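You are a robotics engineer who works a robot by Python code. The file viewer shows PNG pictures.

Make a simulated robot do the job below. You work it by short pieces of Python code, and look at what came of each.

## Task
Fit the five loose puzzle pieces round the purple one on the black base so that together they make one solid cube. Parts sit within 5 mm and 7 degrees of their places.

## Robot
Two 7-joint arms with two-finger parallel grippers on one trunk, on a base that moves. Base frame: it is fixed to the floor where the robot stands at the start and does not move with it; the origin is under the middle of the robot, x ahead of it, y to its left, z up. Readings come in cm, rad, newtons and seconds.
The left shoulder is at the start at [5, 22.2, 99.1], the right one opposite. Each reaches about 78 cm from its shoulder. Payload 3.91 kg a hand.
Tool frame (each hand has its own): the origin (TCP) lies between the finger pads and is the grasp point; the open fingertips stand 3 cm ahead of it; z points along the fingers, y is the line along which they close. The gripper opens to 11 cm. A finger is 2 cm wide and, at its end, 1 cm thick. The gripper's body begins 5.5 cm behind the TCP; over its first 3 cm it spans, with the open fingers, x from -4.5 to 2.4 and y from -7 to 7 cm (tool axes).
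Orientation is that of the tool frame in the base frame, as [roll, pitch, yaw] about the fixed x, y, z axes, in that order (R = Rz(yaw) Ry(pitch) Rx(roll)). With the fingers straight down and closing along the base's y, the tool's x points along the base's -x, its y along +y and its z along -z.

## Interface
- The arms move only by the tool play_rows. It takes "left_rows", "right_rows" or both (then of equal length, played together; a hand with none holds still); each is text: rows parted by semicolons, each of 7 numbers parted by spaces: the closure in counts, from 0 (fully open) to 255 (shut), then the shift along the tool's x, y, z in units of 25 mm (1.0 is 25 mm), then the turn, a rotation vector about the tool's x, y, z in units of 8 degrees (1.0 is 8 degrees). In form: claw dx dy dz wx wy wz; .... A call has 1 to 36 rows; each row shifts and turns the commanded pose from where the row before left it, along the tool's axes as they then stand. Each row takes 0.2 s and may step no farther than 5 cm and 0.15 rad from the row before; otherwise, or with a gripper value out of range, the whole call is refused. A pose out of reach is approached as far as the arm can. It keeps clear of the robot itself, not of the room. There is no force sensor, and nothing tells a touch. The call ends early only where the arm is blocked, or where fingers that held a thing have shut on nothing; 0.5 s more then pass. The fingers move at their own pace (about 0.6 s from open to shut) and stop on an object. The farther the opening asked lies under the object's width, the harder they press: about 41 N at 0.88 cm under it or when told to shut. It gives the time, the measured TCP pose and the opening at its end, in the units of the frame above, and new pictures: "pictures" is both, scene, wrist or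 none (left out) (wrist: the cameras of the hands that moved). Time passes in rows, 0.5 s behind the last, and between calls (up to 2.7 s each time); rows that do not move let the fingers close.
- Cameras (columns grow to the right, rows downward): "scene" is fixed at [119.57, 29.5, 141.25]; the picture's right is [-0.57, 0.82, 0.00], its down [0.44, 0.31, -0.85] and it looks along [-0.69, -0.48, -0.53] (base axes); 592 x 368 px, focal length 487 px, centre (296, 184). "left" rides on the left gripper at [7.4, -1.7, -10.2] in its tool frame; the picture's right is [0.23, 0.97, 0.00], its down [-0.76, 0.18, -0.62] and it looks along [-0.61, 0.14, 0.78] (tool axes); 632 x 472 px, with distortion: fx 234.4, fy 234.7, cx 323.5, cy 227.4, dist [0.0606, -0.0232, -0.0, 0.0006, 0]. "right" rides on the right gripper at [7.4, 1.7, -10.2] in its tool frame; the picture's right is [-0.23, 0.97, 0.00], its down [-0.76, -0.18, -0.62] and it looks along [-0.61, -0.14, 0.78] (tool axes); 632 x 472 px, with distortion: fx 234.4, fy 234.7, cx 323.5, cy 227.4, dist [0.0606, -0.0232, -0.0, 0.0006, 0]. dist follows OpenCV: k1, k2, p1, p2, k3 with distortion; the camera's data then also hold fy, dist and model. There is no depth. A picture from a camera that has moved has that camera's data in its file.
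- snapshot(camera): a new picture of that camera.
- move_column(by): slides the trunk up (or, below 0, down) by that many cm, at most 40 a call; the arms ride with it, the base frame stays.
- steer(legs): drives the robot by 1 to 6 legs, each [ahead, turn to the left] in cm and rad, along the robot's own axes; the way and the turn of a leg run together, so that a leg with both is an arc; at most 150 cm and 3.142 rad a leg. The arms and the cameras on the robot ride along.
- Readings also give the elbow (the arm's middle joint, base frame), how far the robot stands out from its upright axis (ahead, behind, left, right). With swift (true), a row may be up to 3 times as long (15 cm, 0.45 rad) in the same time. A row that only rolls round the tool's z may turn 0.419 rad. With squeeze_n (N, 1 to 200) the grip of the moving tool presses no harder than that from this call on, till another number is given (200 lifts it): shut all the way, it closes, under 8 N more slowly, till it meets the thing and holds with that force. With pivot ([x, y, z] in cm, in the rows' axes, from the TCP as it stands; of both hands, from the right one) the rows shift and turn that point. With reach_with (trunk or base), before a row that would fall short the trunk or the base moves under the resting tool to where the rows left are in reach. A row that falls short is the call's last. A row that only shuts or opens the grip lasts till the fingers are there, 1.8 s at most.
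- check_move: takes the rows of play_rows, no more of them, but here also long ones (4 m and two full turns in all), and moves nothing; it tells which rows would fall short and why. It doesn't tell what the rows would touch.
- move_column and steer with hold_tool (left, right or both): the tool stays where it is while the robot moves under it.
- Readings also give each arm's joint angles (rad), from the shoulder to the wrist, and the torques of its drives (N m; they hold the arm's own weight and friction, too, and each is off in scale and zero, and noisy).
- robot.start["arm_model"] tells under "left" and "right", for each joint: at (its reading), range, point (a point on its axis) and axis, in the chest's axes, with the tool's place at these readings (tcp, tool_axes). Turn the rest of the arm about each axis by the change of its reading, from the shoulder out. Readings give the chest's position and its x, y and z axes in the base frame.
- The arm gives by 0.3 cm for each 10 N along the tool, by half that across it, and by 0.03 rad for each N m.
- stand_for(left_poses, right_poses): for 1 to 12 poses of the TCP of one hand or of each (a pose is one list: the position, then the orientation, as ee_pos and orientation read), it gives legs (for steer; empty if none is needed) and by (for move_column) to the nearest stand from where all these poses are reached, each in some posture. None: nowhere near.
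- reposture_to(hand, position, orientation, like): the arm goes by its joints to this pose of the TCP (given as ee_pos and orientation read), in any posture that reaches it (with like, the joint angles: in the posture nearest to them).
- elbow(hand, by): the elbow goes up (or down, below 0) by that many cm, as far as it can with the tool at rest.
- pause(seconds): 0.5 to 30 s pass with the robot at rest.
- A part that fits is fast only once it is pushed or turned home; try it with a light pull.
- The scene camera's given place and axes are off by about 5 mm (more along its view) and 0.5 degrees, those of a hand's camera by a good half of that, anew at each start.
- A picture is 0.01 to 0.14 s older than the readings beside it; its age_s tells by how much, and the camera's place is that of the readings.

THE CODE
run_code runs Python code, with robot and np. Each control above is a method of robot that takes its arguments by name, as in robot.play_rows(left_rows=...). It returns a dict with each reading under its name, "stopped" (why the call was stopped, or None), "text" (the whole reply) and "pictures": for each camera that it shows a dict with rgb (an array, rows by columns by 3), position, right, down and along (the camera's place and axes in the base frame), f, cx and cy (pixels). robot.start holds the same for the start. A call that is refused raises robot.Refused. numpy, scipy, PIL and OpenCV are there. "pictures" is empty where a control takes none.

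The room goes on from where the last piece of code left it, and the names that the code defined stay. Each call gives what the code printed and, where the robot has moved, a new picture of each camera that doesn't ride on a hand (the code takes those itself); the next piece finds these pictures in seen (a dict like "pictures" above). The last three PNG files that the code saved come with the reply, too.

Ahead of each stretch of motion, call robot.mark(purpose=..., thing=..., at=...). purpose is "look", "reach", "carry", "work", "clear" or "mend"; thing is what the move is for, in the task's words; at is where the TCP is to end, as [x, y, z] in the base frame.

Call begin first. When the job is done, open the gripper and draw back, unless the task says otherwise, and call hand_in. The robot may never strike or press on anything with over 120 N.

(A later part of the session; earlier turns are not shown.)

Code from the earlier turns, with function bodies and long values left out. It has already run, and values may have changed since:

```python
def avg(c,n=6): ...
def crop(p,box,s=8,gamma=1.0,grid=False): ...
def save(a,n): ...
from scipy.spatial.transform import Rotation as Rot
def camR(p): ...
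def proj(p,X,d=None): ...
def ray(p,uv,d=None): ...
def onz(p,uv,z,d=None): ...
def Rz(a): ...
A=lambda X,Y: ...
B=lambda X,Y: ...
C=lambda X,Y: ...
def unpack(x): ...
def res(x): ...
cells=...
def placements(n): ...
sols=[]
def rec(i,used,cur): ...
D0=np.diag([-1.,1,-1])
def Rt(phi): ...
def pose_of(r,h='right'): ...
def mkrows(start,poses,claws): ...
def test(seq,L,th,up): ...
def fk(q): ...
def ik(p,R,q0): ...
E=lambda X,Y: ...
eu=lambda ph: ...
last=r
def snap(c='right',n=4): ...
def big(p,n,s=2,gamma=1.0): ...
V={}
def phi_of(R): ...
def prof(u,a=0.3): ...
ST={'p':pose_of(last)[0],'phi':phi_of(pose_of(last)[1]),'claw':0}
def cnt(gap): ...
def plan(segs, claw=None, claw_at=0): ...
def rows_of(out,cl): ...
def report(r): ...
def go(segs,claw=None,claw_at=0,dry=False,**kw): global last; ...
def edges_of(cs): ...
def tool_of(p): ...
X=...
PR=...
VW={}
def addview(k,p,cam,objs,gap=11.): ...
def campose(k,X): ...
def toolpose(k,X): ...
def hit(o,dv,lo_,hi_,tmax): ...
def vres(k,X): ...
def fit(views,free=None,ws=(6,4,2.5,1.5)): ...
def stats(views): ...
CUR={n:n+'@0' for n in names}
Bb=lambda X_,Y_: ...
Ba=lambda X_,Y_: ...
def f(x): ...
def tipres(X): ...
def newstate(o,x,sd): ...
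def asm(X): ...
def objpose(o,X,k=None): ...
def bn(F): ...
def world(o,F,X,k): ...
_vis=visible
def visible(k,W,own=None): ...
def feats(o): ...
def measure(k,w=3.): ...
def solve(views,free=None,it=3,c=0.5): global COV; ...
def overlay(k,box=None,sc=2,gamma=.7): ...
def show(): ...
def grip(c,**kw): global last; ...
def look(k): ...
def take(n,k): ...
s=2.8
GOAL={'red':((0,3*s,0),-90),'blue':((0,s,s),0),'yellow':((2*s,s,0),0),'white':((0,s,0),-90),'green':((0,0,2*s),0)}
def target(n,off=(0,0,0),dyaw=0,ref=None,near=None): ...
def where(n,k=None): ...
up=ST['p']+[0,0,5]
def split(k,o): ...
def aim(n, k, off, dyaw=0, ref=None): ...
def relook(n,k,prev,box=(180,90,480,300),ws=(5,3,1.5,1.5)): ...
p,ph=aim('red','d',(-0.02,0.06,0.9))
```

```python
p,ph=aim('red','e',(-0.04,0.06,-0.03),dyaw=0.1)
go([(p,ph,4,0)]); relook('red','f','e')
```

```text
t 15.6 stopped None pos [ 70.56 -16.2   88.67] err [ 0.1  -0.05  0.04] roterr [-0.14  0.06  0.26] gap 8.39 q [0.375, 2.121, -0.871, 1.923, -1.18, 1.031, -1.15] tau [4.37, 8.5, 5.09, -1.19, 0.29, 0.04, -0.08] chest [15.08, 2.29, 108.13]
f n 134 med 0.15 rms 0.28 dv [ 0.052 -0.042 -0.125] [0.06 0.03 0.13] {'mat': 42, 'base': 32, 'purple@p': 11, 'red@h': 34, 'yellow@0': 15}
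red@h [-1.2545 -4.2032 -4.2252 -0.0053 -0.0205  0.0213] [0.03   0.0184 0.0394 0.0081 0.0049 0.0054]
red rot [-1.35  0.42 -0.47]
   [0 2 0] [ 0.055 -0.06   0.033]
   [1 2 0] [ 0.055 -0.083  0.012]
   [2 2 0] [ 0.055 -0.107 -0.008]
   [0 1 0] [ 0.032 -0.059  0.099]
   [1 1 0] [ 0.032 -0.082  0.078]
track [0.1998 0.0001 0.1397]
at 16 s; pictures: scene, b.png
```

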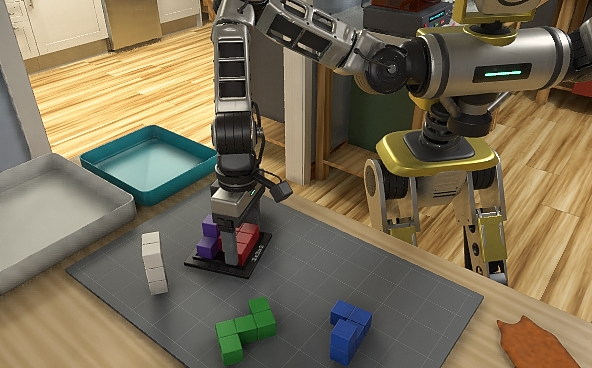

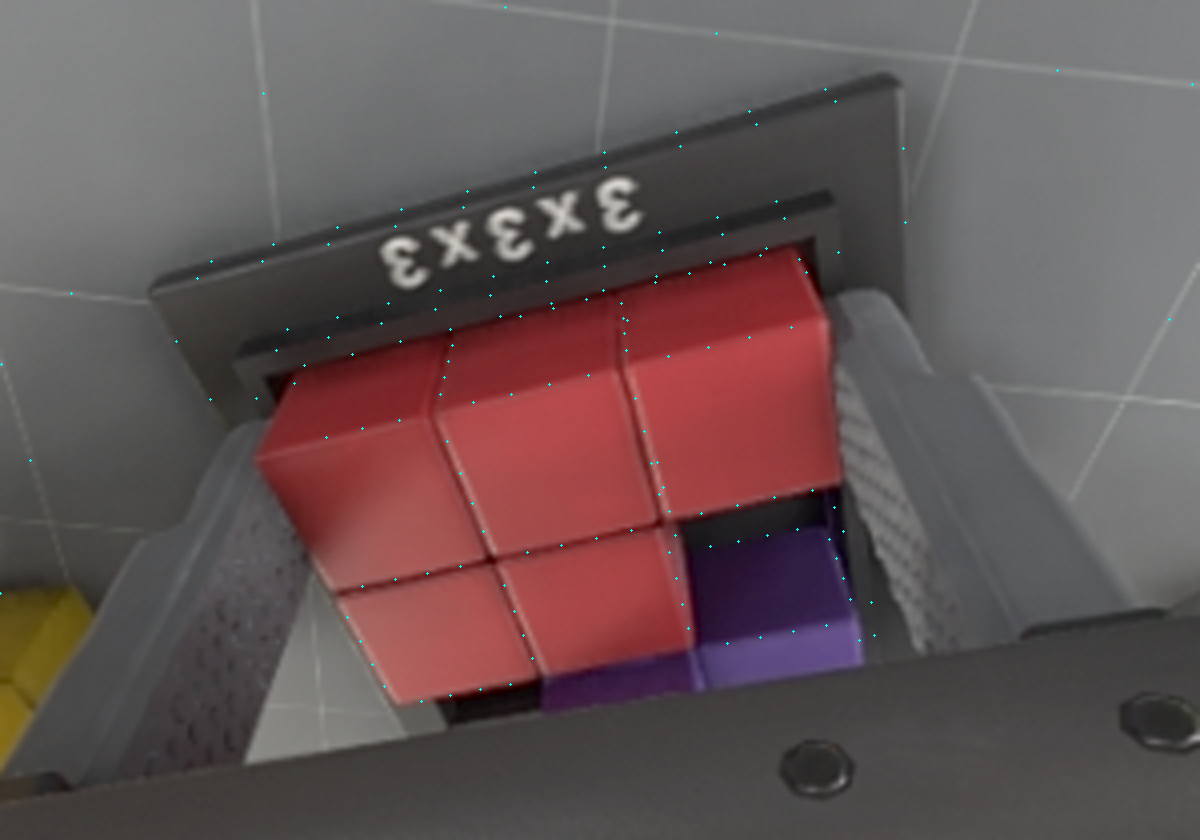

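```python
def visible(k,W,own=None):
    ok=_vis(k,W,own); c=campose(k,X)[0]; b=X['base']; R=Rz(b[2]); t=np.array([b[0],b[1],X['zt'][0]]); a,ro,ri,h1,h2=X['bs']; L=np.linalg.norm(W-c,axis=1)
    m=-0.02 if own=='base' else (0.7 if own is None else 0.2)
    for l,h in [((-a,-a,0),(a,a,h1-.15-max(m,0)*(own is not None))),((-ro,-ro,0),(-ri,ro,h2)),((ri,-ro,0),(ro,ro,h2)),((-ro,-ro,0),(ro,-ri,h2)),((-ro,ri,0),(ro,ro,h2))]:
        ok&=~hit((c-t)@R,(W-c)@R,np.array(l)-m,np.array(h)+m,1-.05/L)
    return ok
X['red@h']=X['red@h_e'].copy(); fit(['f'],['v_f','red@h'],ws=(1.5,1.5)); show(); where('red','f')
t,R=objpose('red@h',X,'f'); assert (t-asm(X)[0])[2]<0.2
def drop(n):
    gt,ga=GOAL[n]; CUR[n]=n+'@p'; newstate(CUR[n],np.r_[gt,0,0,np.radians(ga)],[.3,.3,.15,.01,.01,.03])
robot.mark(purpose='clear',thing='red puzzle piece',at=(ST['p']+[0,0,8]).round(1).tolist())
grip(cnt(9.5)); drop('red')
t,R=objpose('yellow@0',X); g=t+R@np.array([1.4,1.4,9.2]); ph=np.degrees(X['yellow@0'][2])-90; print(g,ph)
BIAS=np.array([.16,0,0])
robot.mark(purpose='reach',thing='yellow puzzle piece',at=g.round(1).tolist())
h=g-BIAS+[0,0,4]
go([([ST['p'][0],ST['p'][1],h[2]],ST['phi'],5,0),(h,ph,6,2)],claw=cnt(5.5),claw_at=4)
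look('g'); fit(['g'],['v_g'],ws=(4,2,1.5)); fit(['g'],['v_g','red@p'],ws=(3,1.5)); stats(['g']); where('red'); print('track',toolpose('g',X)[0]-ST['p'])
save(overlay('g'),'a.png')
```

```text
red@h [-1.3215 -4.2281 -4.1347  0.0006 -0.0039  0.0314] [0.0407 0.0213 0.0543 0.0084 0.0068 0.0061]
red rot [-0.4   0.07  0.11]
   [0 2 0] [ 0.038 -0.001  0.108]
   [1 2 0] [0.038 0.004 0.105]
   [2 2 0] [0.038 0.01  0.101]
   [0 1 0] [ 0.043 -0.001  0.128]
   [1 1 0] [0.043 0.004 0.124]
t 16.2 stopped None pos [ 70.42 -16.03  88.68] err [-0.04  0.12  0.05] roterr [-0.14  0.06  0.26] gap 9.53 q [0.374, 2.119, -0.867, 1.925, -1.182, 1.031, -1.147] tau [4.28, 8.87, 4.24, -1.36, 0.02, 0.07, -0.06] chest [15.06, 2.3, 108.13]
[ 59.6762 -23.4653  92.9454] -78.14262959043425
t 18.5 stopped None pos [ 59.45 -23.44  96.91] err [-0.07  0.03 -0.04] roterr [ 0.21 -0.17  0.01] gap 6.1 q [1.033, 2.519, -1.154, 2.218, -1.175, 1.374, -1.232] tau [-3.62, 4.43, 4.34, -1.26, -0.06, -0.1, 0.0] chest [15.07, 2.3, 108.11]
g n 224 med 0.24 rms 0.51 dv [ 0.069 -0.022 -0.086] [ 0.   -0.08  0.  ] {'mat': 51, 'base': 18, 'purple@p': 48, 'red@p': 26, 'yellow@0': 50, 'white@0': 31}
red rot [-0.06 -0.27  0.47]
   [0 2 0] [ 0.022 -0.046  0.025]
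   [1 2 0] [ 0.022 -0.023  0.038]
   [2 2 0] [ 0.022 -0.001  0.051]
   [0 1 0] [ 0.045 -0.046  0.028]
   [1 1 0] [ 0.045 -0.023  0.041]
track [ 0.0725  0.0355 -0.0162]
at 19 s; pictures: scene, a.png
```

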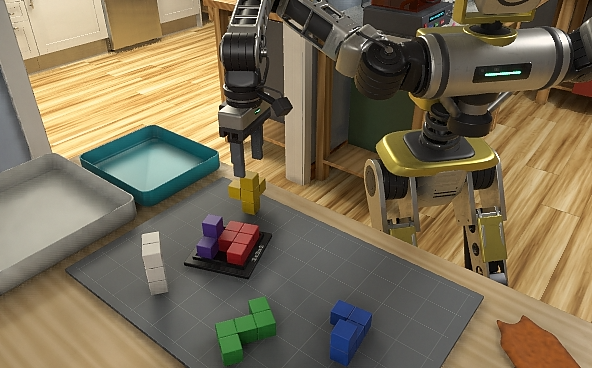

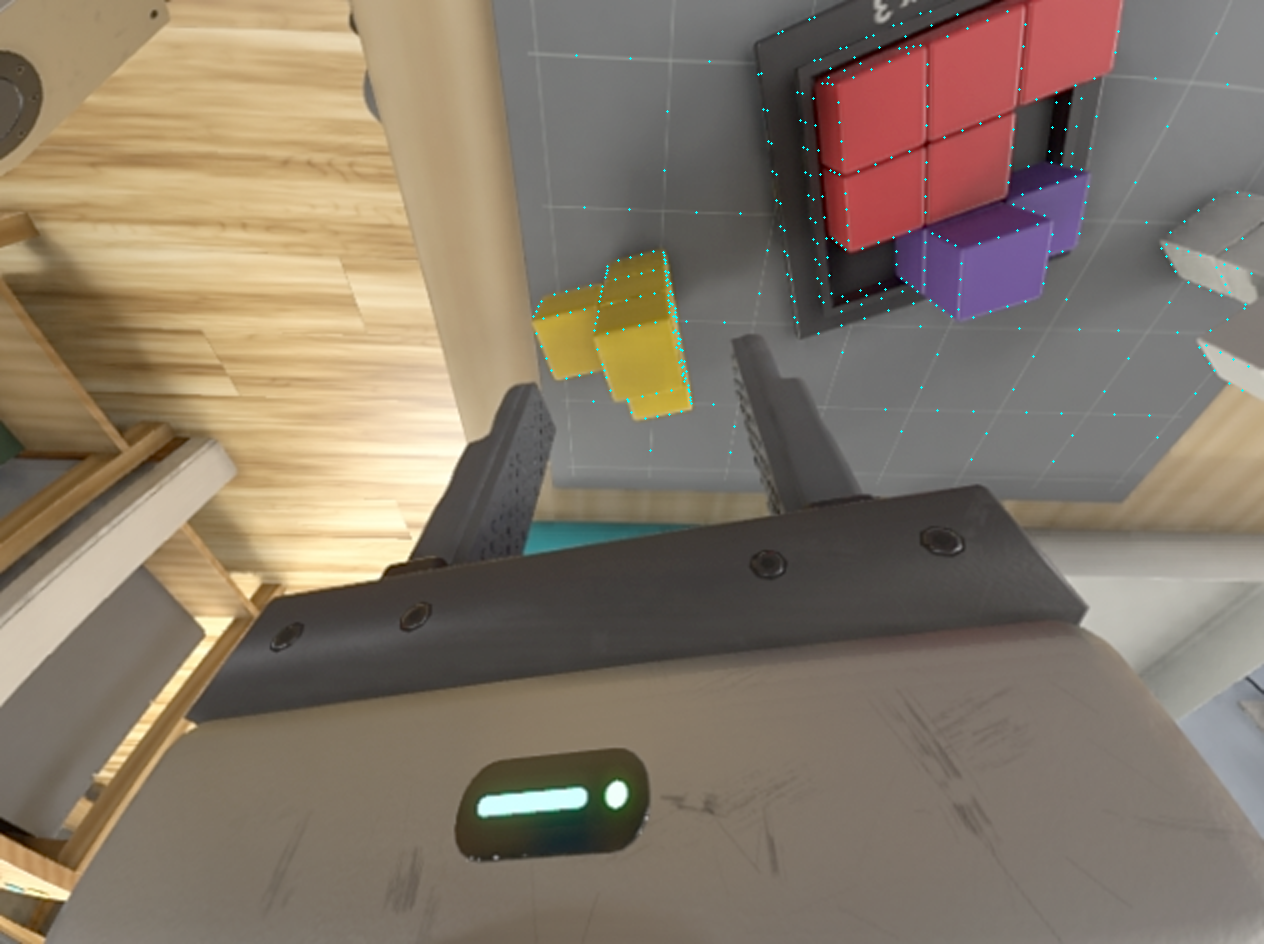

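```python
fit(list(VW),ws=(2.5,1.5,1.5)); stats(VW); show(); where('red'); where('purple')
BIAS=toolpose('g',X)[0]-ST['p']; print(BIAS)
t,R=objpose('yellow@0',X); g2=t+R@np.array([1.4,1.4,9.15]); ph=np.degrees(X['yellow@0'][2])-90; print(g2,ph)
assert np.linalg.norm(g2-g)<0.3
go([(g2-[.1,.02,0],ph,4,0)],claw=cnt(4.2))
grip(255)
def take(n,k):
    t,R=objpose(CUR[n],X); o=CUR.pop(n); look(k); fit([k],['v_'+k],ws=(2,2,1.5)); CUR[n]=n+'@h'; VW[k]['objs']=list(CUR.values()); tt,T=toolpose(k,X); T=T@D0
    newstate(CUR[n],np.r_[T.T@(t-tt),Rot.from_matrix(T.T@R).as_euler('xyz')],[.4,.4,.15,.02,.02,.03]); print('expected',X[CUR[n]])
    fit([k],['v_'+k,CUR[n]],ws=(5,4,3,1.5,1.5)); stats([k]); show(); print('track',toolpose(k,X)[0]-ST['p'])
    save(overlay(k,(180,90,480,300),4),'b.png')
take('yellow','h')
```

```text
s0 n 585 med 0.13 rms 0.29 dv [-0. -0.  0.] [-0.  0.  0.] {'mat': 156, 'base': 63, 'purple@p': 54, 'red@0': 67, 'blue@0': 76, 'green@0': 53, 'yellow@0': 84, 'white@0': 32}
l0 n 254 med 0.14 rms 0.19 dv [ 0.02  -0.007  0.028] [ 0.03 -0.01  0.  ] {'mat': 95, 'base': 4, 'purple@p': 9, 'red@0': 56, 'blue@0': 35, 'green@0': 14, 'yellow@0': 41}
r0 n 117 med 0.12 rms 0.2 dv [-0.022 -0.01   0.007] [ 0.01 -0.05 -0.04] {'mat': 47, 'base': 3, 'purple@p': 4, 'red@0': 15, 'yellow@0': 48}
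a n 347 med 0.12 rms 0.24 dv [-0.057 -0.042  0.064] [-0.04  0.02 -0.05] {'mat': 143, 'base': 13, 'purple@p': 34, 'red@0': 58, 'blue@0': 33, 'green@0': 52, 'white@0': 14}
b n 242 med 0.15 rms 0.28 dv [ 0.057  0.015 -0.064] [ 0.02 -0.05 -0.  ] {'mat': 85, 'base': 41, 'purple@p': 25, 'red@0': 56, 'blue@0': 31, 'green@0': 4}
c n 111 med 0.12 rms 0.38 dv [-0.074 -0.115  0.004] [0.11 0.07 0.03] {'mat': 43, 'base': 25, 'purple@p': 1, 'red@h_c': 42}
d n 154 med 0.09 rms 0.19 dv [0.005 0.054 0.048] [-0.04 -0.03  0.01] {'mat': 47, 'base': 28, 'purple@p': 11, 'red@h_d': 42, 'green@0': 10, 'yellow@0': 16}
e n 146 med 0.09 rms 0.18 dv [ 0.07   0.036 -0.055] [0.02 0.02 0.02] {'mat': 44, 'base': 32, 'purple@p': 10, 'red@h_e': 42, 'green@0': 1, 'yellow@0': 17}
f n 128 med 0.1 rms 0.2 dv [ 0.002 -0.03  -0.07 ] [0.04 0.02 0.11] {'mat': 42, 'base': 32, 'purple@p': 11, 'red@h': 28, 'yellow@0': 15}
g n 224 med 0.15 rms 0.34 dv [ 0.003 -0.009 -0.049] [-0.03 -0.04 -0.07] {'mat': 50, 'base': 18, 'purple@p': 48, 'red@p': 26, 'yellow@0': 50, 'white@0': 32}
s [2.8011] [0.0045]
e [0.0569] [0.0036]
zt [83.74] [0.0451]
hb [0.7533] [0.0169]
mat [62.4112  9.6191 -0.0601  5.0003] [0.0395 0.0315 0.0014 0.0019]
cam_scene [-0.2326 -0.1286  0.3915 -0.0111  0.0008  0.0057] [0.1272 0.0818 0.0583 0.0008 0.0015 0.0009]
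cam_left [ 0.1648 -0.0574  0.5125  0.0037 -0.0007  0.0002] [0.0911 0.0943 0.0935 0.0018 0.0019 0.0018]
cam_right [ 0.3793 -0.0556 -0.117   0.0059 -0.0041  0.0025] [0.0223 0.0241 0.0387 0.0008 0.001  0.0012]
red@0 [63.0776  4.1208  0.0055] [0.0367 0.0326 0.0026]
blue@0 [72.8136  4.3518  0.0758] [0.0391 0.0378 0.0033]
green@0 [ 85.273  -10.1376   0.932 ] [0.0366 0.0474 0.0024]
yellow@0 [ 58.5312 -25.1458   0.2061] [0.0397 0.0328 0.0032]
white@0 [ 85.0922 -24.159    0.8667] [0.0439 0.0484 0.0051]
base [ 71.396  -18.8408   0.3078] [0.0354 0.0357 0.0017]
bs [5.9097 4.7504 4.4287 0.7019 1.4552] [0.008  0.0116 0.021  0.013  0.0163]
z0 [-0.0139] [0.0104]
purple@p [ 0.0426 -0.0604 -0.     -0.0003 -0.0017  0.0052] [0.015  0.0252 0.001  0.0017 0.0016 0.0033]
red@h [-1.3415 -4.2302 -4.1326  0.0008 -0.0036  0.0301] [0.0457 0.0293 0.0603 0.0084 0.0069 0.0063]
red@h_c [-1.2924 -4.2598 -4.1944  0.0014 -0.0082  0.0328] [0.0318 0.0262 0.0478 0.0078 0.0039 0.0048]
red@h_d [-1.331  -4.2416 -4.1361  0.0033 -0.0026  0.0326] [0.0318 0.026  0.0476 0.0078 0.0039 0.0048]
red@h_e [-1.3397 -4.2383 -4.1245  0.0029 -0.002   0.0328] [0.0317 0.0261 0.0476 0.0078 0.0039 0.0048]
red@p [ 0.0387  8.3617  0.0326  0.0049 -0.0013 -1.5609] [0.0351 0.0404 0.0806 0.0059 0.0089 0.0051]
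red rot [-0.07 -0.28  0.57]
   [0 2 0] [ 0.046 -0.023  0.041]
   [1 2 0] [0.045 0.005 0.055]
   [2 2 0] [0.045 0.033 0.069]
   [0 1 0] [ 0.073 -0.023  0.045]
   [1 1 0] [0.073 0.005 0.059]
purple rot [-0.02 -0.1   0.3 ]
   [1 0 0] [ 0.033 -0.038  0.007]
   [2 0 0] [ 0.033 -0.024  0.011]
   [1 0 1] [ 0.028 -0.038  0.007]
[ 0.014  -0.0021 -0.0325]
[ 59.615  -23.4889  92.8761] -78.19038960767294
t 19.8 stopped None pos [ 59.54 -23.51  92.75] err [ 0.02 -0.   -0.13] roterr [ 0.19 -0.05  0.06] gap 4.2 q [1.105, 2.461, -1.307, 2.244, -1.311, 1.316, -1.185] tau [-3.84, 4.15, 4.81, -0.51, 0.0, 0.04, -0.04] chest [15.07, 2.3, 108.15]
t 20.8 stopped None pos [ 59.53 -23.51  92.76] err [ 0.01 -0.   -0.12] roterr [ 0.19 -0.05  0.06] gap 2.7 q [1.105, 2.461, -1.307, 2.246, -1.311, 1.316, -1.185] tau [-3.92, 3.82, 4.7, -0.73, 0.03, 0.05, -0.02] chest [15.07, 2.3, 108.15]
expected [ 1.3909 -1.4249 -9.1055 -0.0024  0.      1.5686]
h n 174 med 0.18 rms 0.43 dv [-0.009  0.01   0.107] [-0.05 -0.06  0.03] {'mat': 34, 'base': 20, 'purple@p': 47, 'red@p': 40, 'white@0': 2, 'yellow@h': 31}
yellow@h [ 1.4043 -1.3853 -9.1013 -0.0083  0.0008  1.5742] [0.0253 0.0395 0.0568 0.0031 0.0079 0.006 ]
track [ 0.127  -0.0027 -0.0412]
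at 21 s; pictures: scene, b.png
```

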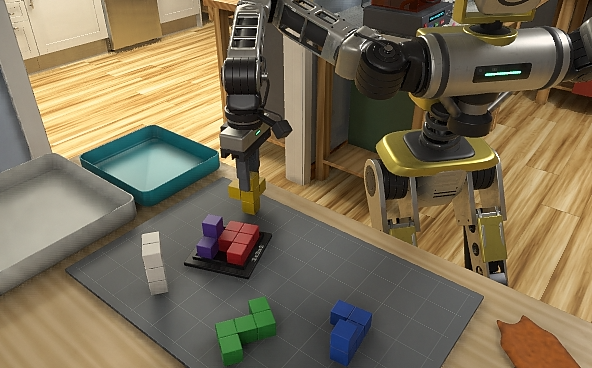

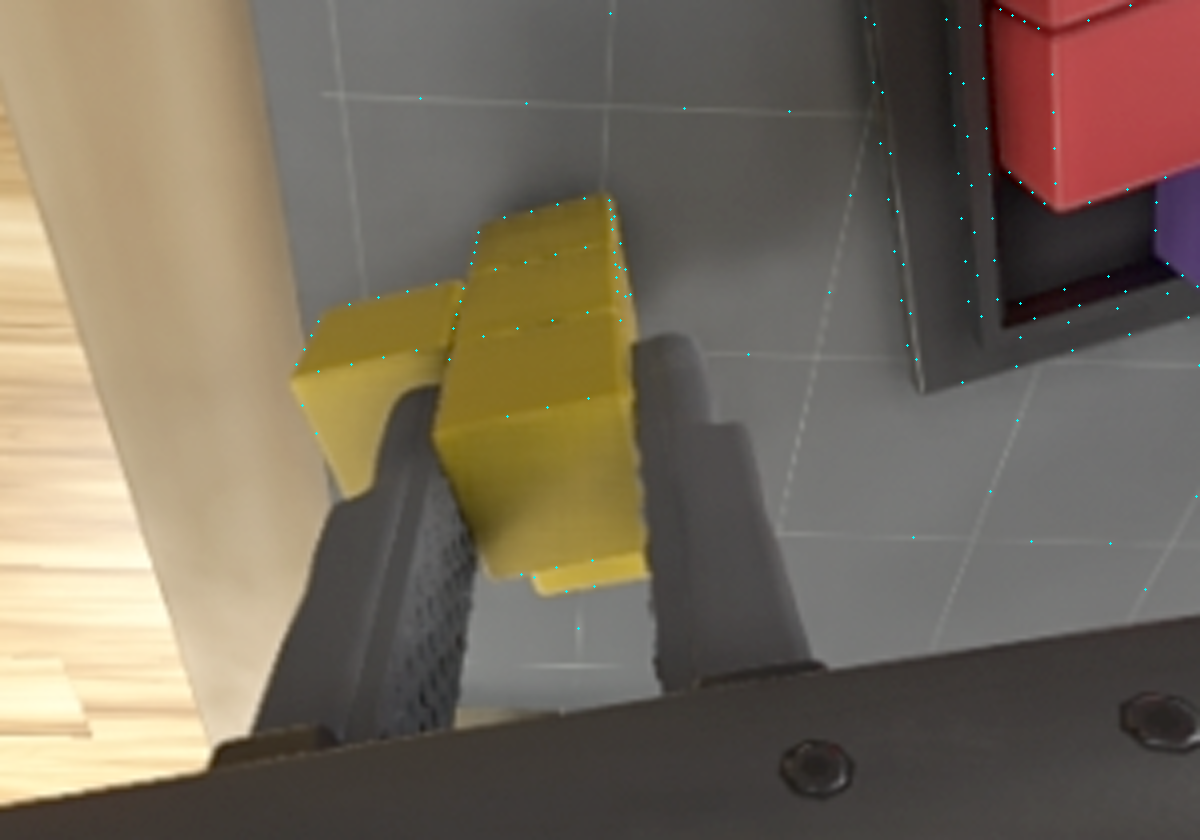

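```python
BIAS=np.array([.12,0,-.03]); foot=(1.4,1.4,0.5)
p,ph=target('yellow',(0.12,0.01,3.3),dyaw=.3,ref=foot); p=p-BIAS; print(p,ph)
robot.mark(purpose='carry',thing='yellow puzzle piece',at=target('yellow')[0].round(1).tolist())
up=ST['p']+[0,0,7.7]
segs=[(up,ST['phi'],5,0),([p[0],p[1],up[2]],ph,7,2),(p,ph,4,1)]
go(segs); relook('yellow','i','h')
```

```text
[ 74.0462 -17.9561  96.9373] -72.25894775554754
t 23.9 stopped None pos [ 74.17 -18.    96.95] err [ 0.12 -0.04  0.01] roterr [-0.17  0.16  0.15] gap 2.69 q [0.803, 1.963, -0.829, 1.714, -1.302, 1.55, -1.237] tau [3.77, 7.46, 5.63, -0.7, 0.01, -0.11, -0.01] chest [15.07, 2.3, 108.18]
i n 172 med 0.14 rms 0.29 dv [0.063 0.03  0.014] [-0.02  0.01  0.01] {'mat': 71, 'base': 18, 'red@p': 29, 'green@0': 2, 'white@0': 20, 'yellow@h': 32}
yellow@h [ 1.3825 -1.4125 -9.0846 -0.0067  0.0068  1.5738] [0.0249 0.0395 0.0555 0.003  0.008  0.0061]
yellow rot [-0.46  0.78  0.4 ]
   [2 1 0] [-0.009 -0.089  3.372]
   [2 1 1] [ 0.029 -0.067  3.372]
   [2 1 2] [ 0.067 -0.045  3.371]
   [1 1 1] [ 0.029 -0.087  3.41 ]
   [2 0 1] [ 0.049 -0.067  3.394]
track [ 0.0991 -0.1284  0.0312]
at 24 s; pictures: scene, b.png
```

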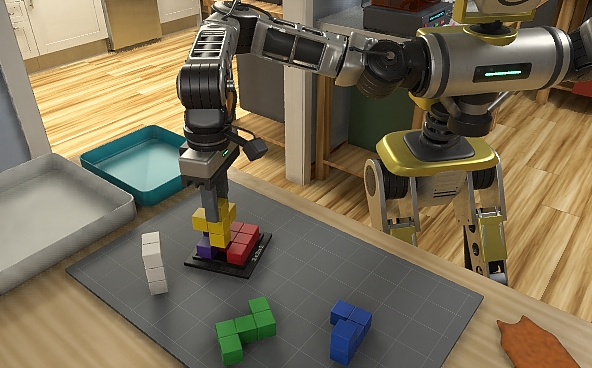

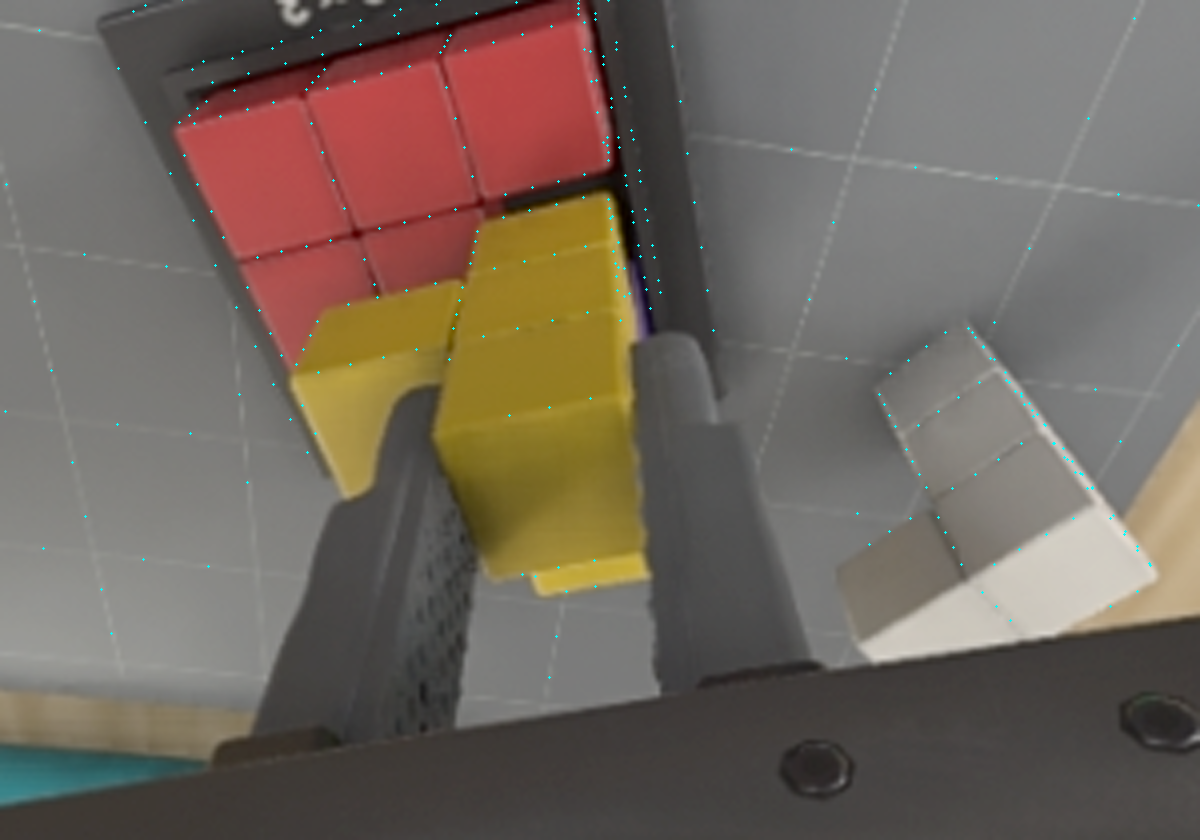

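```python
_tp=toolpose
def toolpose(k,X): return _tp(VW[k].get('tv',k),X)
def solve(views,free=None,it=3,c=0.5):
    global COV
    rel={k:list(dict.fromkeys(['s','e','zt','z0','hb','mat','base','bs','cam_'+VW[k]['cam'],'v_'+k,'v_'+VW[k].get('tv',k)]+VW[k]['objs'])) for k in views}
    keys=[q for q in X if any(q in r for r in rel.values()) and (free is None or q in free)]
    ix={}; n=0
    for q in keys: ix[q]=np.arange(n,n+len(X[q])); n+=len(X[q])
    for _ in range(it):
        H=np.zeros((n,n)); g=np.zeros(n)
        for q in keys:
            m,sd=PR[q]; H[ix[q],ix[q]]+=1/np.square(sd); g[ix[q]]+=(X[q]-m)/np.square(sd)
        for k in list(views)+[None]:
            fn=(lambda:vres(k,X)) if k else (lambda:tipres(X))
            r=fn(); J=[]; I=[]
            for q in (rel[k] if k else ['cam_right']):
                if q not in ix: continue
                for i in range(len(X[q])):
                    X[q][i]+=1e-5; J.append((fn()-r)/1e-5); X[q][i]-=1e-5; I.append(ix[q][i])
            if not I: continue
            J=np.array(J).T; wt=1/(1+(r/c)**2)/0.5**2 if k else np.ones(len(r))
            H[np.ix_(I,I)]+=J.T@(J*wt[:,None]); g[I]+=J.T@(wt*r)
        dx=-np.linalg.solve(H,g)
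        for q in keys: X[q]=X[q]+dx[ix[q]]
    sd=np.sqrt(np.diag(np.linalg.inv(H))); COV={q:sd[ix[q]] for q in keys}
def scenelook(k):
    p=snap('scene'); addview('s'+k,p,'scene',VW[k]['objs'],VW[k]['gap']); VW['s'+k]['tv']=k; VW['s'+k]['tool']=toolpose(k,X)
scenelook('i')
PR['red@p']=(PR['red@p'][0],np.array([.3,.3,.02,.002,.002,.03]))
fit(list(VW),ws=(2,1.5,1.5)); stats(['g','h','i','si']); where('yellow','i'); where('red'); where('purple'); print(X['base'],X['bs'],X['hb'],X['yellow@h'])
save(overlay('si',(175,190,285,285),10),'a.png')
```

```text
g n 220 med 0.15 rms 0.32 dv [ 0.    -0.018 -0.06 ] [-0.02 -0.05 -0.06] {'mat': 49, 'base': 15, 'purple@p': 48, 'red@p': 26, 'yellow@0': 50, 'white@0': 32}
h n 171 med 0.14 rms 0.31 dv [-0.008 -0.013  0.096] [-0.08 -0.07  0.04] {'mat': 34, 'base': 16, 'purple@p': 47, 'red@p': 41, 'white@0': 2, 'yellow@h_h': 31}
i n 175 med 0.13 rms 0.29 dv [ 0.055  0.014 -0.004] [-0.03  0.02  0.01] {'mat': 71, 'base': 19, 'red@p': 32, 'green@0': 2, 'white@0': 20, 'yellow@h': 31}
si n 457 med 0.1 rms 0.27 dv [0. 0. 0.] [-0.  0. -0.] {'mat': 158, 'base': 41, 'purple@p': 18, 'red@p': 37, 'blue@0': 77, 'green@0': 53, 'white@0': 32, 'yellow@h': 41}
yellow rot [-0.53  0.35  0.56]
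   [2 1 0] [ 0.014 -0.076  3.399]
   [2 1 1] [ 0.03  -0.05   3.399]
   [2 1 2] [ 0.047 -0.024  3.399]
   [1 1 1] [ 0.031 -0.078  3.416]
   [2 0 1] [ 0.058 -0.05   3.425]
red rot [ 0.   -0.09  0.29]
   [0 2 0] [ 0.07  -0.007  0.018]
   [1 2 0] [0.07  0.007 0.022]
   [2 2 0] [0.07  0.022 0.026]
   [0 1 0] [ 0.084 -0.007  0.017]
   [1 1 0] [0.084 0.007 0.022]
purple rot [-0.01 -0.11  0.18]
   [1 0 0] [ 0.031 -0.037  0.008]
   [2 0 0] [ 0.031 -0.028  0.013]
   [1 0 1] [ 0.026 -0.037  0.008]
[ 71.3845 -18.832    0.3083] [5.9068 4.7505 4.4695 0.7045 1.4614] [0.7567] [ 1.3811 -1.3819 -9.0613 -0.0079 -0.0006  1.5769]
at 24 s; pictures: a.png
```

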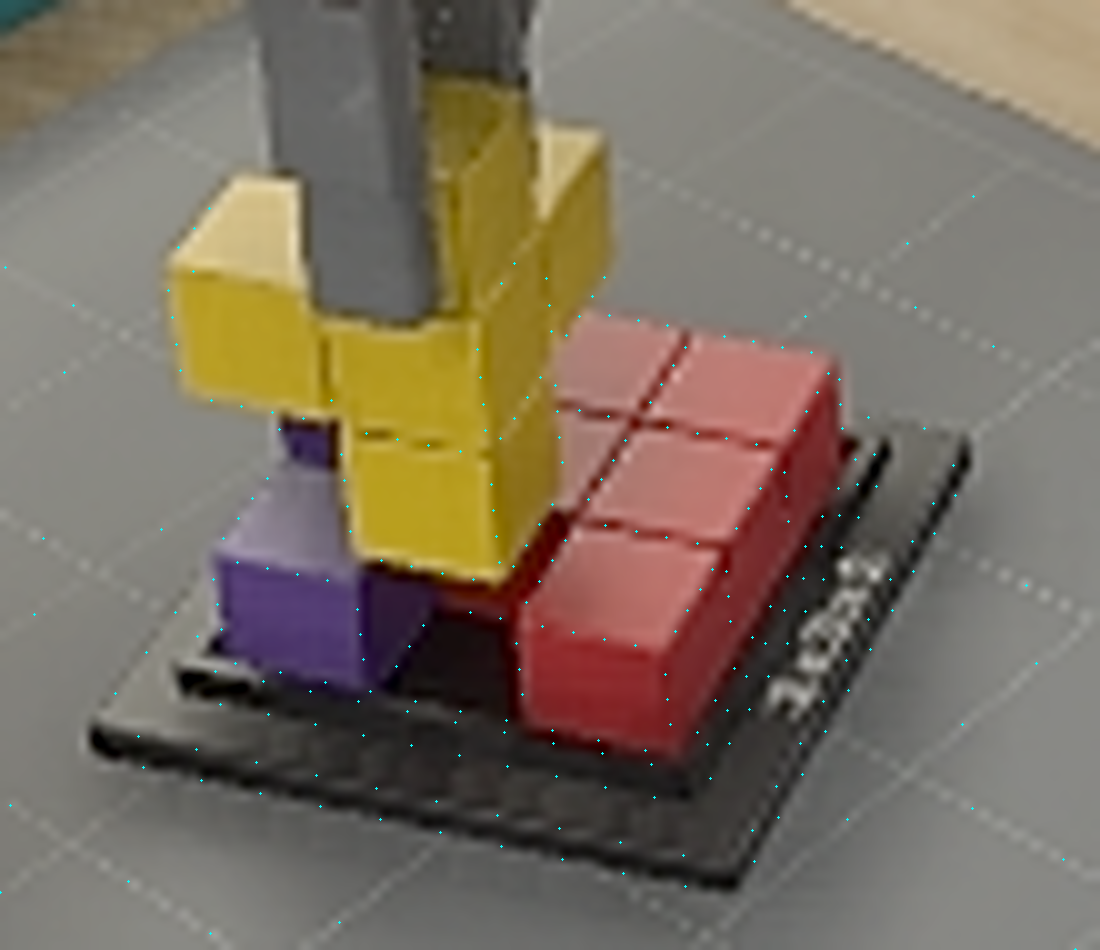

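```python
p,ph=aim('yellow','i',(0.16,0.0,2.95),dyaw=0.25,ref=foot)
go([(p,ph,3,0)]); relook('yellow','j','i',ws=(2,1.5,1.5))
```

```text
t 24.8 stopped None pos [ 74.35 -17.8   96.41] err [ 0.18  0.03 -0.08] roterr [-0.02  0.27 -0.17] gap 2.69 q [0.796, 1.955, -0.838, 1.71, -1.307, 1.536, -1.227] tau [3.64, 7.33, 6.12, -0.92, -0.08, 0.06, 0.0] chest [15.07, 2.3, 108.18]
j n 168 med 0.12 rms 0.22 dv [-0.064  0.051  0.018] [-0.05 -0.07 -0.08] {'mat': 73, 'base': 17, 'red@p': 33, 'green@0': 1, 'white@0': 16, 'yellow@h': 28}
yellow@h [ 1.4144 -1.4279 -9.0989 -0.0098  0.0057  1.5689] [0.043  0.0504 0.0613 0.0043 0.0081 0.0079]
yellow rot [-0.58  0.68 -0.42]
   [2 1 0] [ 0.218 -0.05   2.817]
   [2 1 1] [ 0.251 -0.022  2.816]
   [2 1 2] [0.285 0.007 2.816]
   [1 1 1] [ 0.252 -0.001  2.85 ]
   [2 0 1] [ 0.231 -0.021  2.845]
track [ 0.1702 -0.109  -0.0474]
at 25 s; pictures: scene, b.png
```

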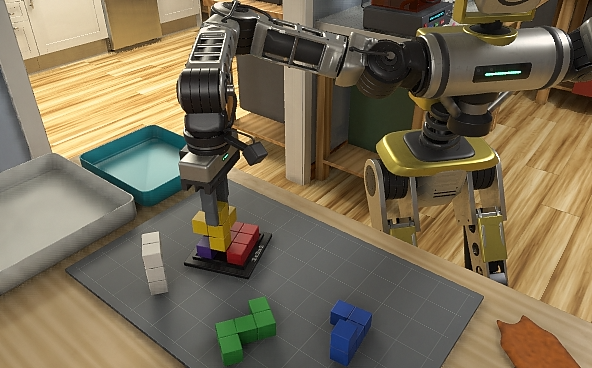

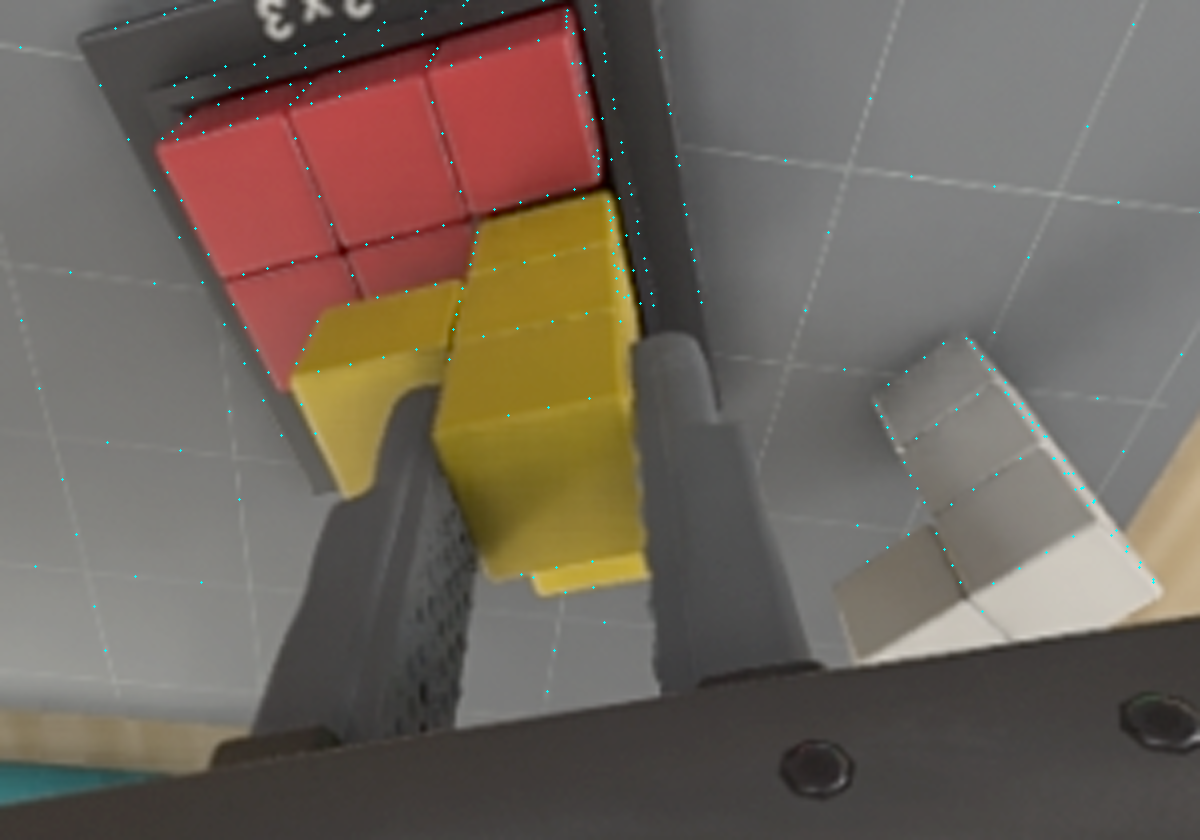

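```python
X['yellow@h']=X['yellow@h_i'].copy(); where('yellow','j')
def tight(n): PR[CUR[n]]=(X[CUR[n]].copy(),np.array([.1,.1,.15,.004,.004,.004]))
tight('yellow')
p,ph=aim('yellow','j',(0.14,0.0,1.1),dyaw=0.2,ref=foot)
go([(p,ph,6,0)]); relook('yellow','k','j',ws=(4,2,1.5,1.5))
```

```text
yellow rot [-0.47  0.32  0.04]
   [2 1 0] [ 0.244 -0.008  2.866]
   [2 1 1] [0.26  0.015 2.866]
   [2 1 2] [0.275 0.038 2.866]
   [1 1 1] [0.26  0.013 2.881]
   [2 0 1] [0.262 0.015 2.889]
t 26.4 stopped None pos [ 74.23 -17.89  94.52] err [ 0.16 -0.05 -0.2 ] roterr [-0.04  0.14 -0.16] gap 2.69 q [0.792, 1.955, -0.89, 1.728, -1.314, 1.477, -1.223] tau [3.67, 7.22, 5.68, -0.8, -0.13, -0.08, 0.0] chest [15.07, 2.3, 108.18]
k n 148 med 0.12 rms 0.28 dv [0.005 0.003 0.139] [-0.03 -0.07  0.01] {'mat': 71, 'base': 15, 'red@p': 25, 'white@0': 12, 'yellow@h': 25}
yellow@h [ 1.3894 -1.3759 -9.0756 -0.0083 -0.0003  1.5766] [0.0316 0.0316 0.0537 0.0028 0.0037 0.0035]
yellow rot [-0.55  0.32  0.07]
   [2 1 0] [0.165 0.056 1.073]
   [2 1 1] [0.181 0.083 1.072]
   [2 1 2] [0.197 0.11  1.072]
   [1 1 1] [0.181 0.08  1.088]
   [2 0 1] [0.184 0.083 1.099]
track [ 0.1619 -0.0444 -0.0595]
at 26 s; pictures: scene, b.png
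```

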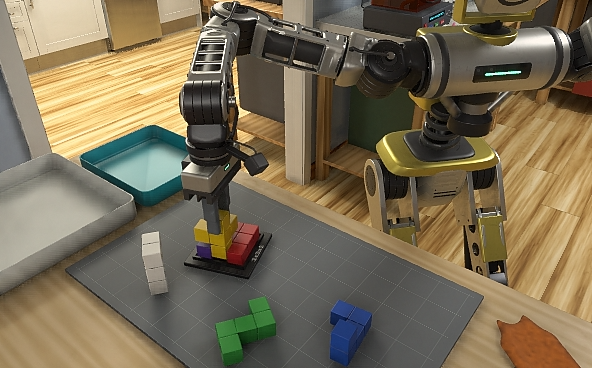

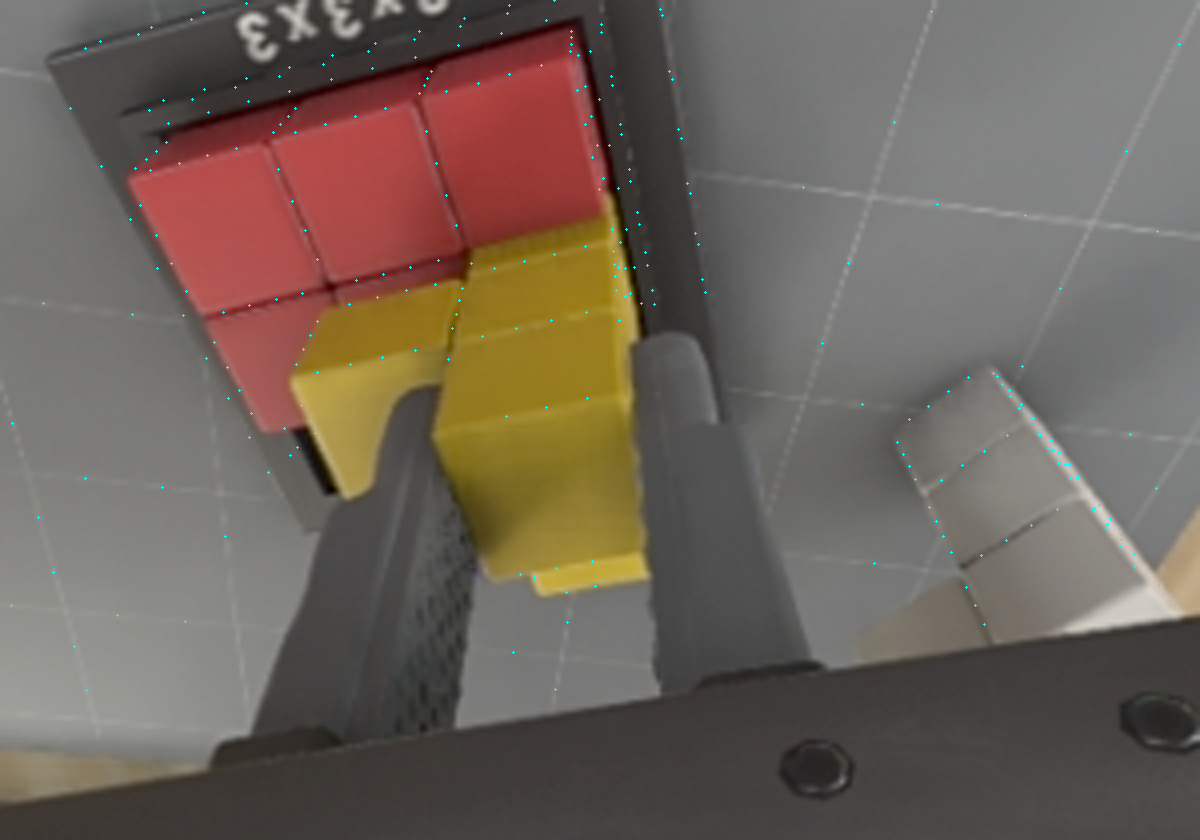

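```python
p,ph=aim('yellow','k',(0.08,0.0,-0.04),dyaw=0.2,ref=foot)
go([(p,ph,4,0)]); relook('yellow','l','k',ws=(4,2,1.5,1.5))
```

```text
t 27.4 stopped None pos [ 74.06 -18.01  93.53] err [ 0.06 -0.1  -0.08] roterr [ 0.1  -0.12  0.22] gap 2.69 q [0.794, 1.965, -0.93, 1.744, -1.316, 1.431, -1.234] tau [2.69, 6.85, 5.47, -0.84, -0.02, 0.4, 0.01] chest [15.06, 2.3, 108.18]
l n 137 med 0.15 rms 0.28 dv [0.082 0.015 0.003] [ 0.01  0.07 -0.15] {'mat': 69, 'base': 11, 'purple@p': 1, 'red@p': 26, 'white@0': 11, 'yellow@h': 19}
yellow@h [ 1.3781 -1.3626 -9.0639 -0.0077 -0.0001  1.5768] [0.0407 0.0382 0.0587 0.0031 0.0038 0.0036]
yellow rot [-0.4  -0.05  0.62]
   [2 1 0] [0.06  0.008 0.042]
   [2 1 1] [0.057 0.027 0.042]
   [2 1 2] [0.055 0.047 0.042]
   [1 1 1] [ 0.057 -0.003  0.04 ]
   [2 0 1] [0.088 0.028 0.062]
track [ 0.085  -0.0974  0.0108]
at 27 s; pictures: scene, b.png
```

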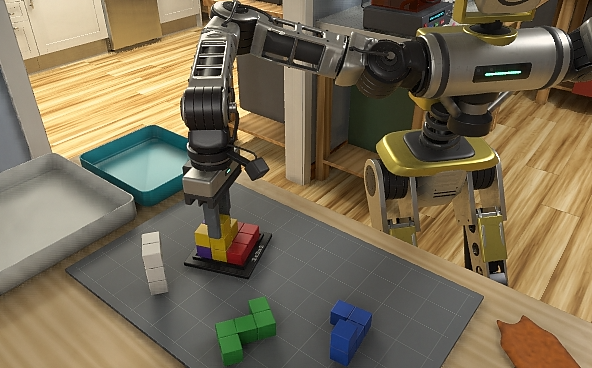

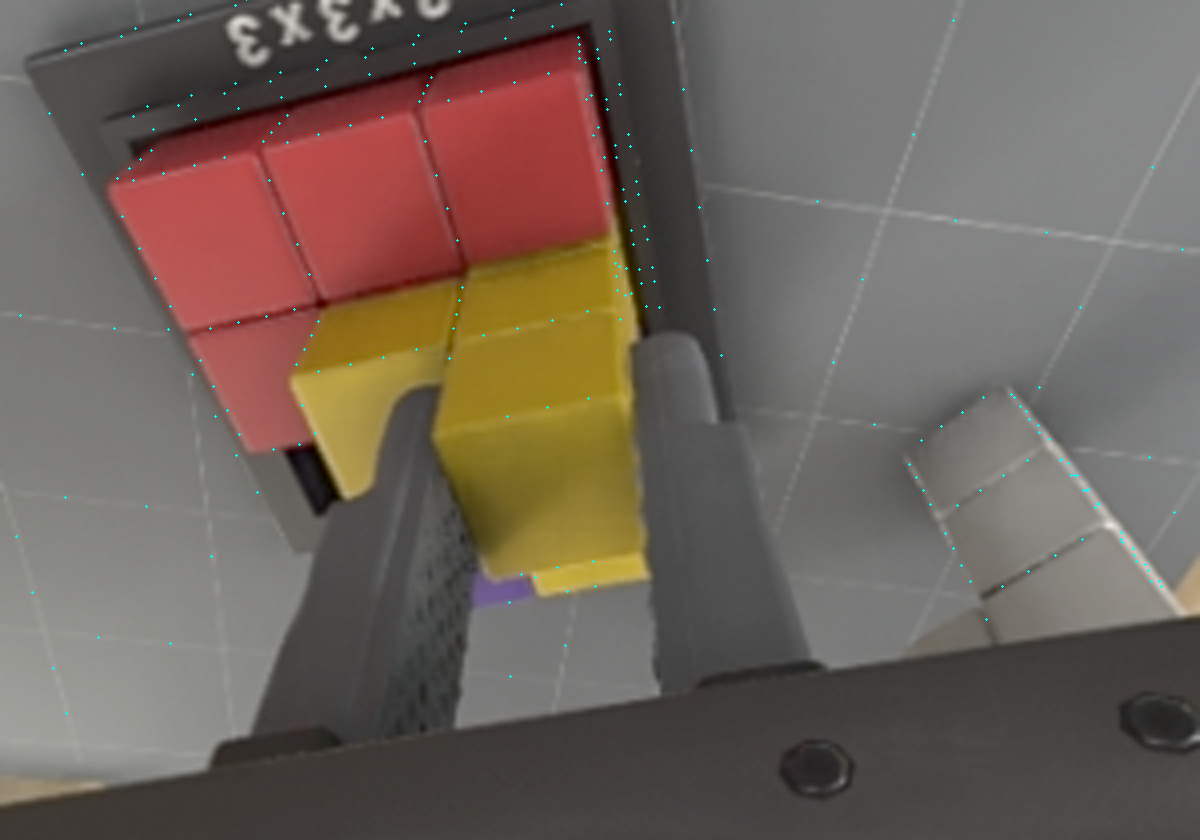

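```python
robot.mark(purpose='clear',thing='yellow puzzle piece',at=(ST['p']+[0,0,4]).round(1).tolist())
grip(cnt(4.4)); drop('yellow')
t,R=objpose('blue@0',X); g=t+R@np.array([7.0,4.2,6.35]); ph=np.degrees(X['blue@0'][2])-90; print(g,ph)
robot.mark(purpose='reach',thing='blue puzzle piece',at=g.round(1).tolist())
BIAS=np.array([.13,-.03,-.03])
h=g-BIAS+[0,0,3.5]; up=ST['p']+[0,0,4]
go([(up,ST['phi'],4,0),([h[0],h[1],up[2]],ph,9,1),(h,ph,5,4)])
look('m'); fit(['m'],['v_m'],ws=(4,2,1.5)); scenelook('m'); fit(['m','sm','s0','a','b','l0'],['v_m','blue@0','yellow@p'],ws=(2,1.5)); stats(['m','sm']); show(); where('yellow'); print('track',toolpose('m',X)[0]-ST['p'])
save(overlay('m'),'a.png')
```

```text
t 28.0 stopped None pos [ 74.06 -18.    93.52] err [ 0.06 -0.09 -0.09] roterr [ 0.21 -0.09  0.1 ] gap 4.39 q [0.794, 1.963, -0.929, 1.744, -1.316, 1.431, -1.232] tau [3.73, 7.66, 5.89, -0.65, -0.02, 0.11, -0.01] chest [15.06, 2.3, 108.18]
[79.4795  9.0776 90.0801] -85.67475402723986
t 30.9 stopped None pos [79.34  9.09 93.51] err [-0.01 -0.02 -0.1 ] roterr [0.1  0.21 0.1 ] gap 4.39 q [1.318, 0.983, -1.012, 1.299, -1.805, 1.862, -0.611] tau [16.88, 2.66, 5.4, 1.51, 0.08, -0.1, -0.01] chest [15.07, 2.3, 108.14]
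m n 137 med 0.12 rms 0.16 dv [ 0.088 -0.078 -0.046] [ 0.06 -0.03  0.06] {'mat': 87, 'blue@0': 45, 'green@0': 5}
sm n 322 med 0.1 rms 0.3 dv [0. 0. 0.] [0. 0. 0.] {'mat': 94, 'base': 40, 'purple@p': 8, 'red@p': 33, 'blue@0': 13, 'green@0': 49, 'white@0': 32, 'yellow@p': 53}
blue@0 [72.8186  4.354   0.0769] [0.0112 0.0099 0.0019]
yellow@p [ 5.5106  2.7339 -0.0327  0.0004  0.0003  0.0026] [0.1429 0.0848 0.1161 0.006  0.0071 0.0081]
yellow rot [0.02 0.02 0.15]
   [2 1 0] [-0.093 -0.063 -0.033]
   [2 1 1] [-0.092 -0.064 -0.033]
   [2 1 2] [-0.091 -0.065 -0.033]
   [1 1 1] [-0.092 -0.071 -0.032]
   [2 0 1] [-0.085 -0.064 -0.034]
track [ 0.1742  0.0146 -0.0109]
at 31 s; pictures: scene, a.png
```

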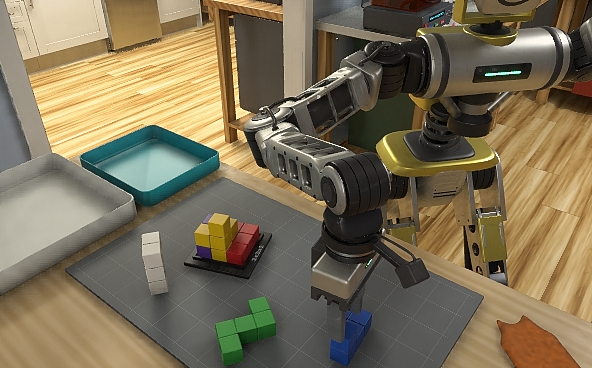

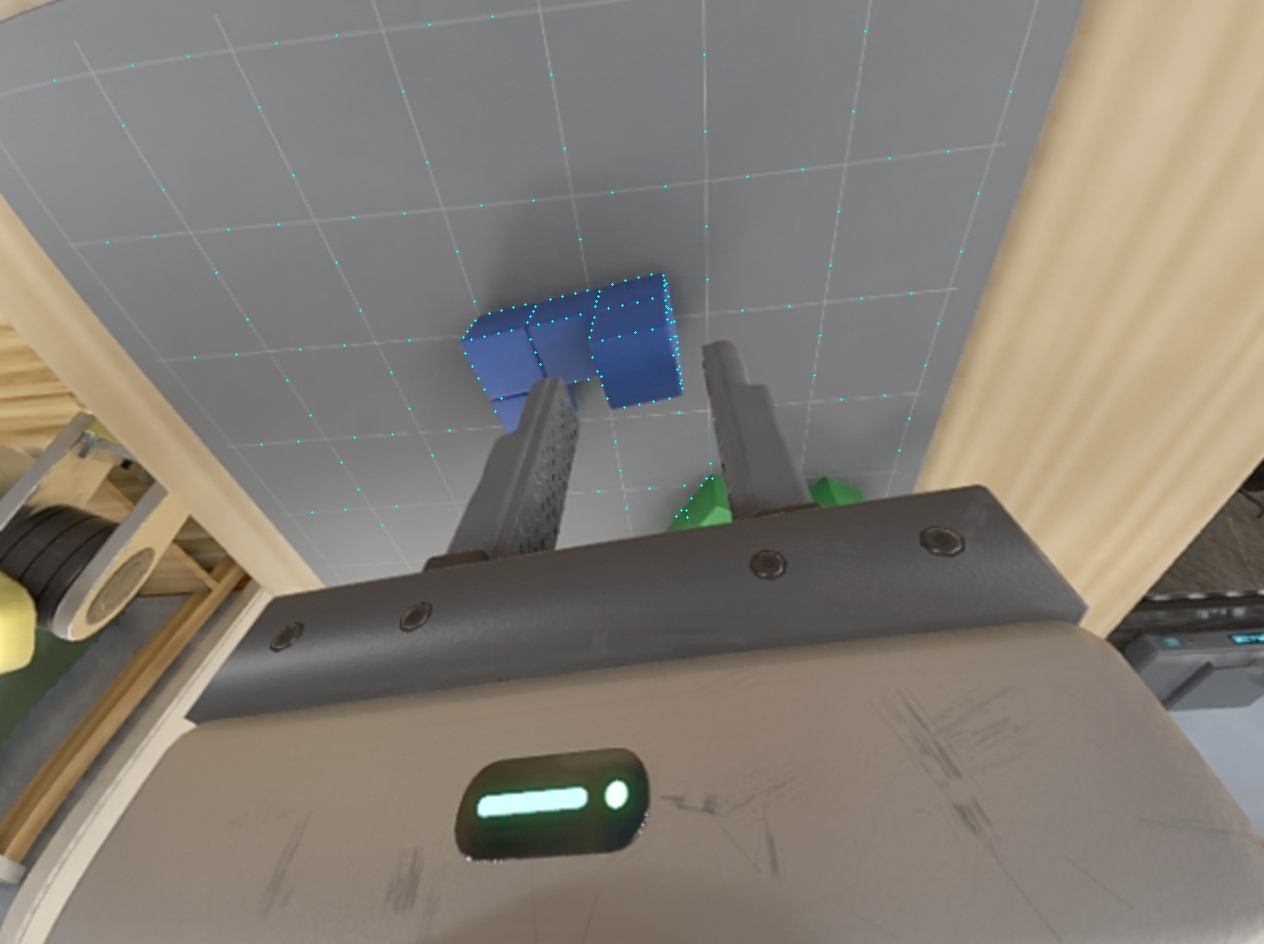

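```python
print(last['right_elbow'])
go([(g-[.16,0,-.03],ph,4,0)]); print(last['right_elbow'])
grip(255); take('blue','n')
```

```text
[63.6, -13.57, 104.57]
t 32.2 stopped None pos [79.37  9.17 89.79] err [ 0.05  0.09 -0.32] roterr [0.1  0.21 0.16] gap 4.39 q [1.243, 0.995, -1.025, 1.318, -1.812, 1.778, -0.606] tau [16.79, 3.11, 5.38, 1.54, 0.05, -0.08, -0.01] chest [15.07, 2.3, 108.14]
[63.75, -14.39, 103.52]
t 33.3 stopped None pos [79.38  9.15 89.78] err [ 0.06  0.07 -0.33] roterr [0.1  0.21 0.1 ] gap 2.67 q [1.241, 0.995, -1.025, 1.316, -1.812, 1.778, -0.607] tau [17.23, 2.5, 5.24, 1.2, 0.0, 0.06, -0.04] chest [15.07, 2.3, 108.14]
expected [ 4.1972 -6.9538 -6.276  -0.0014 -0.0025  1.5703]
n n 112 med 0.09 rms 0.15 dv [ 0.095 -0.029 -0.062] [ 0.02 -0.06 -0.01] {'mat': 78, 'blue@h': 34}
blue@h [ 4.2153 -6.9815 -6.2365 -0.0126 -0.0059  1.5693] [0.0395 0.05   0.1039 0.0041 0.0134 0.0062]
track [ 0.1243 -0.0087 -0.1159]
at 33 s; pictures: scene, b.png
```

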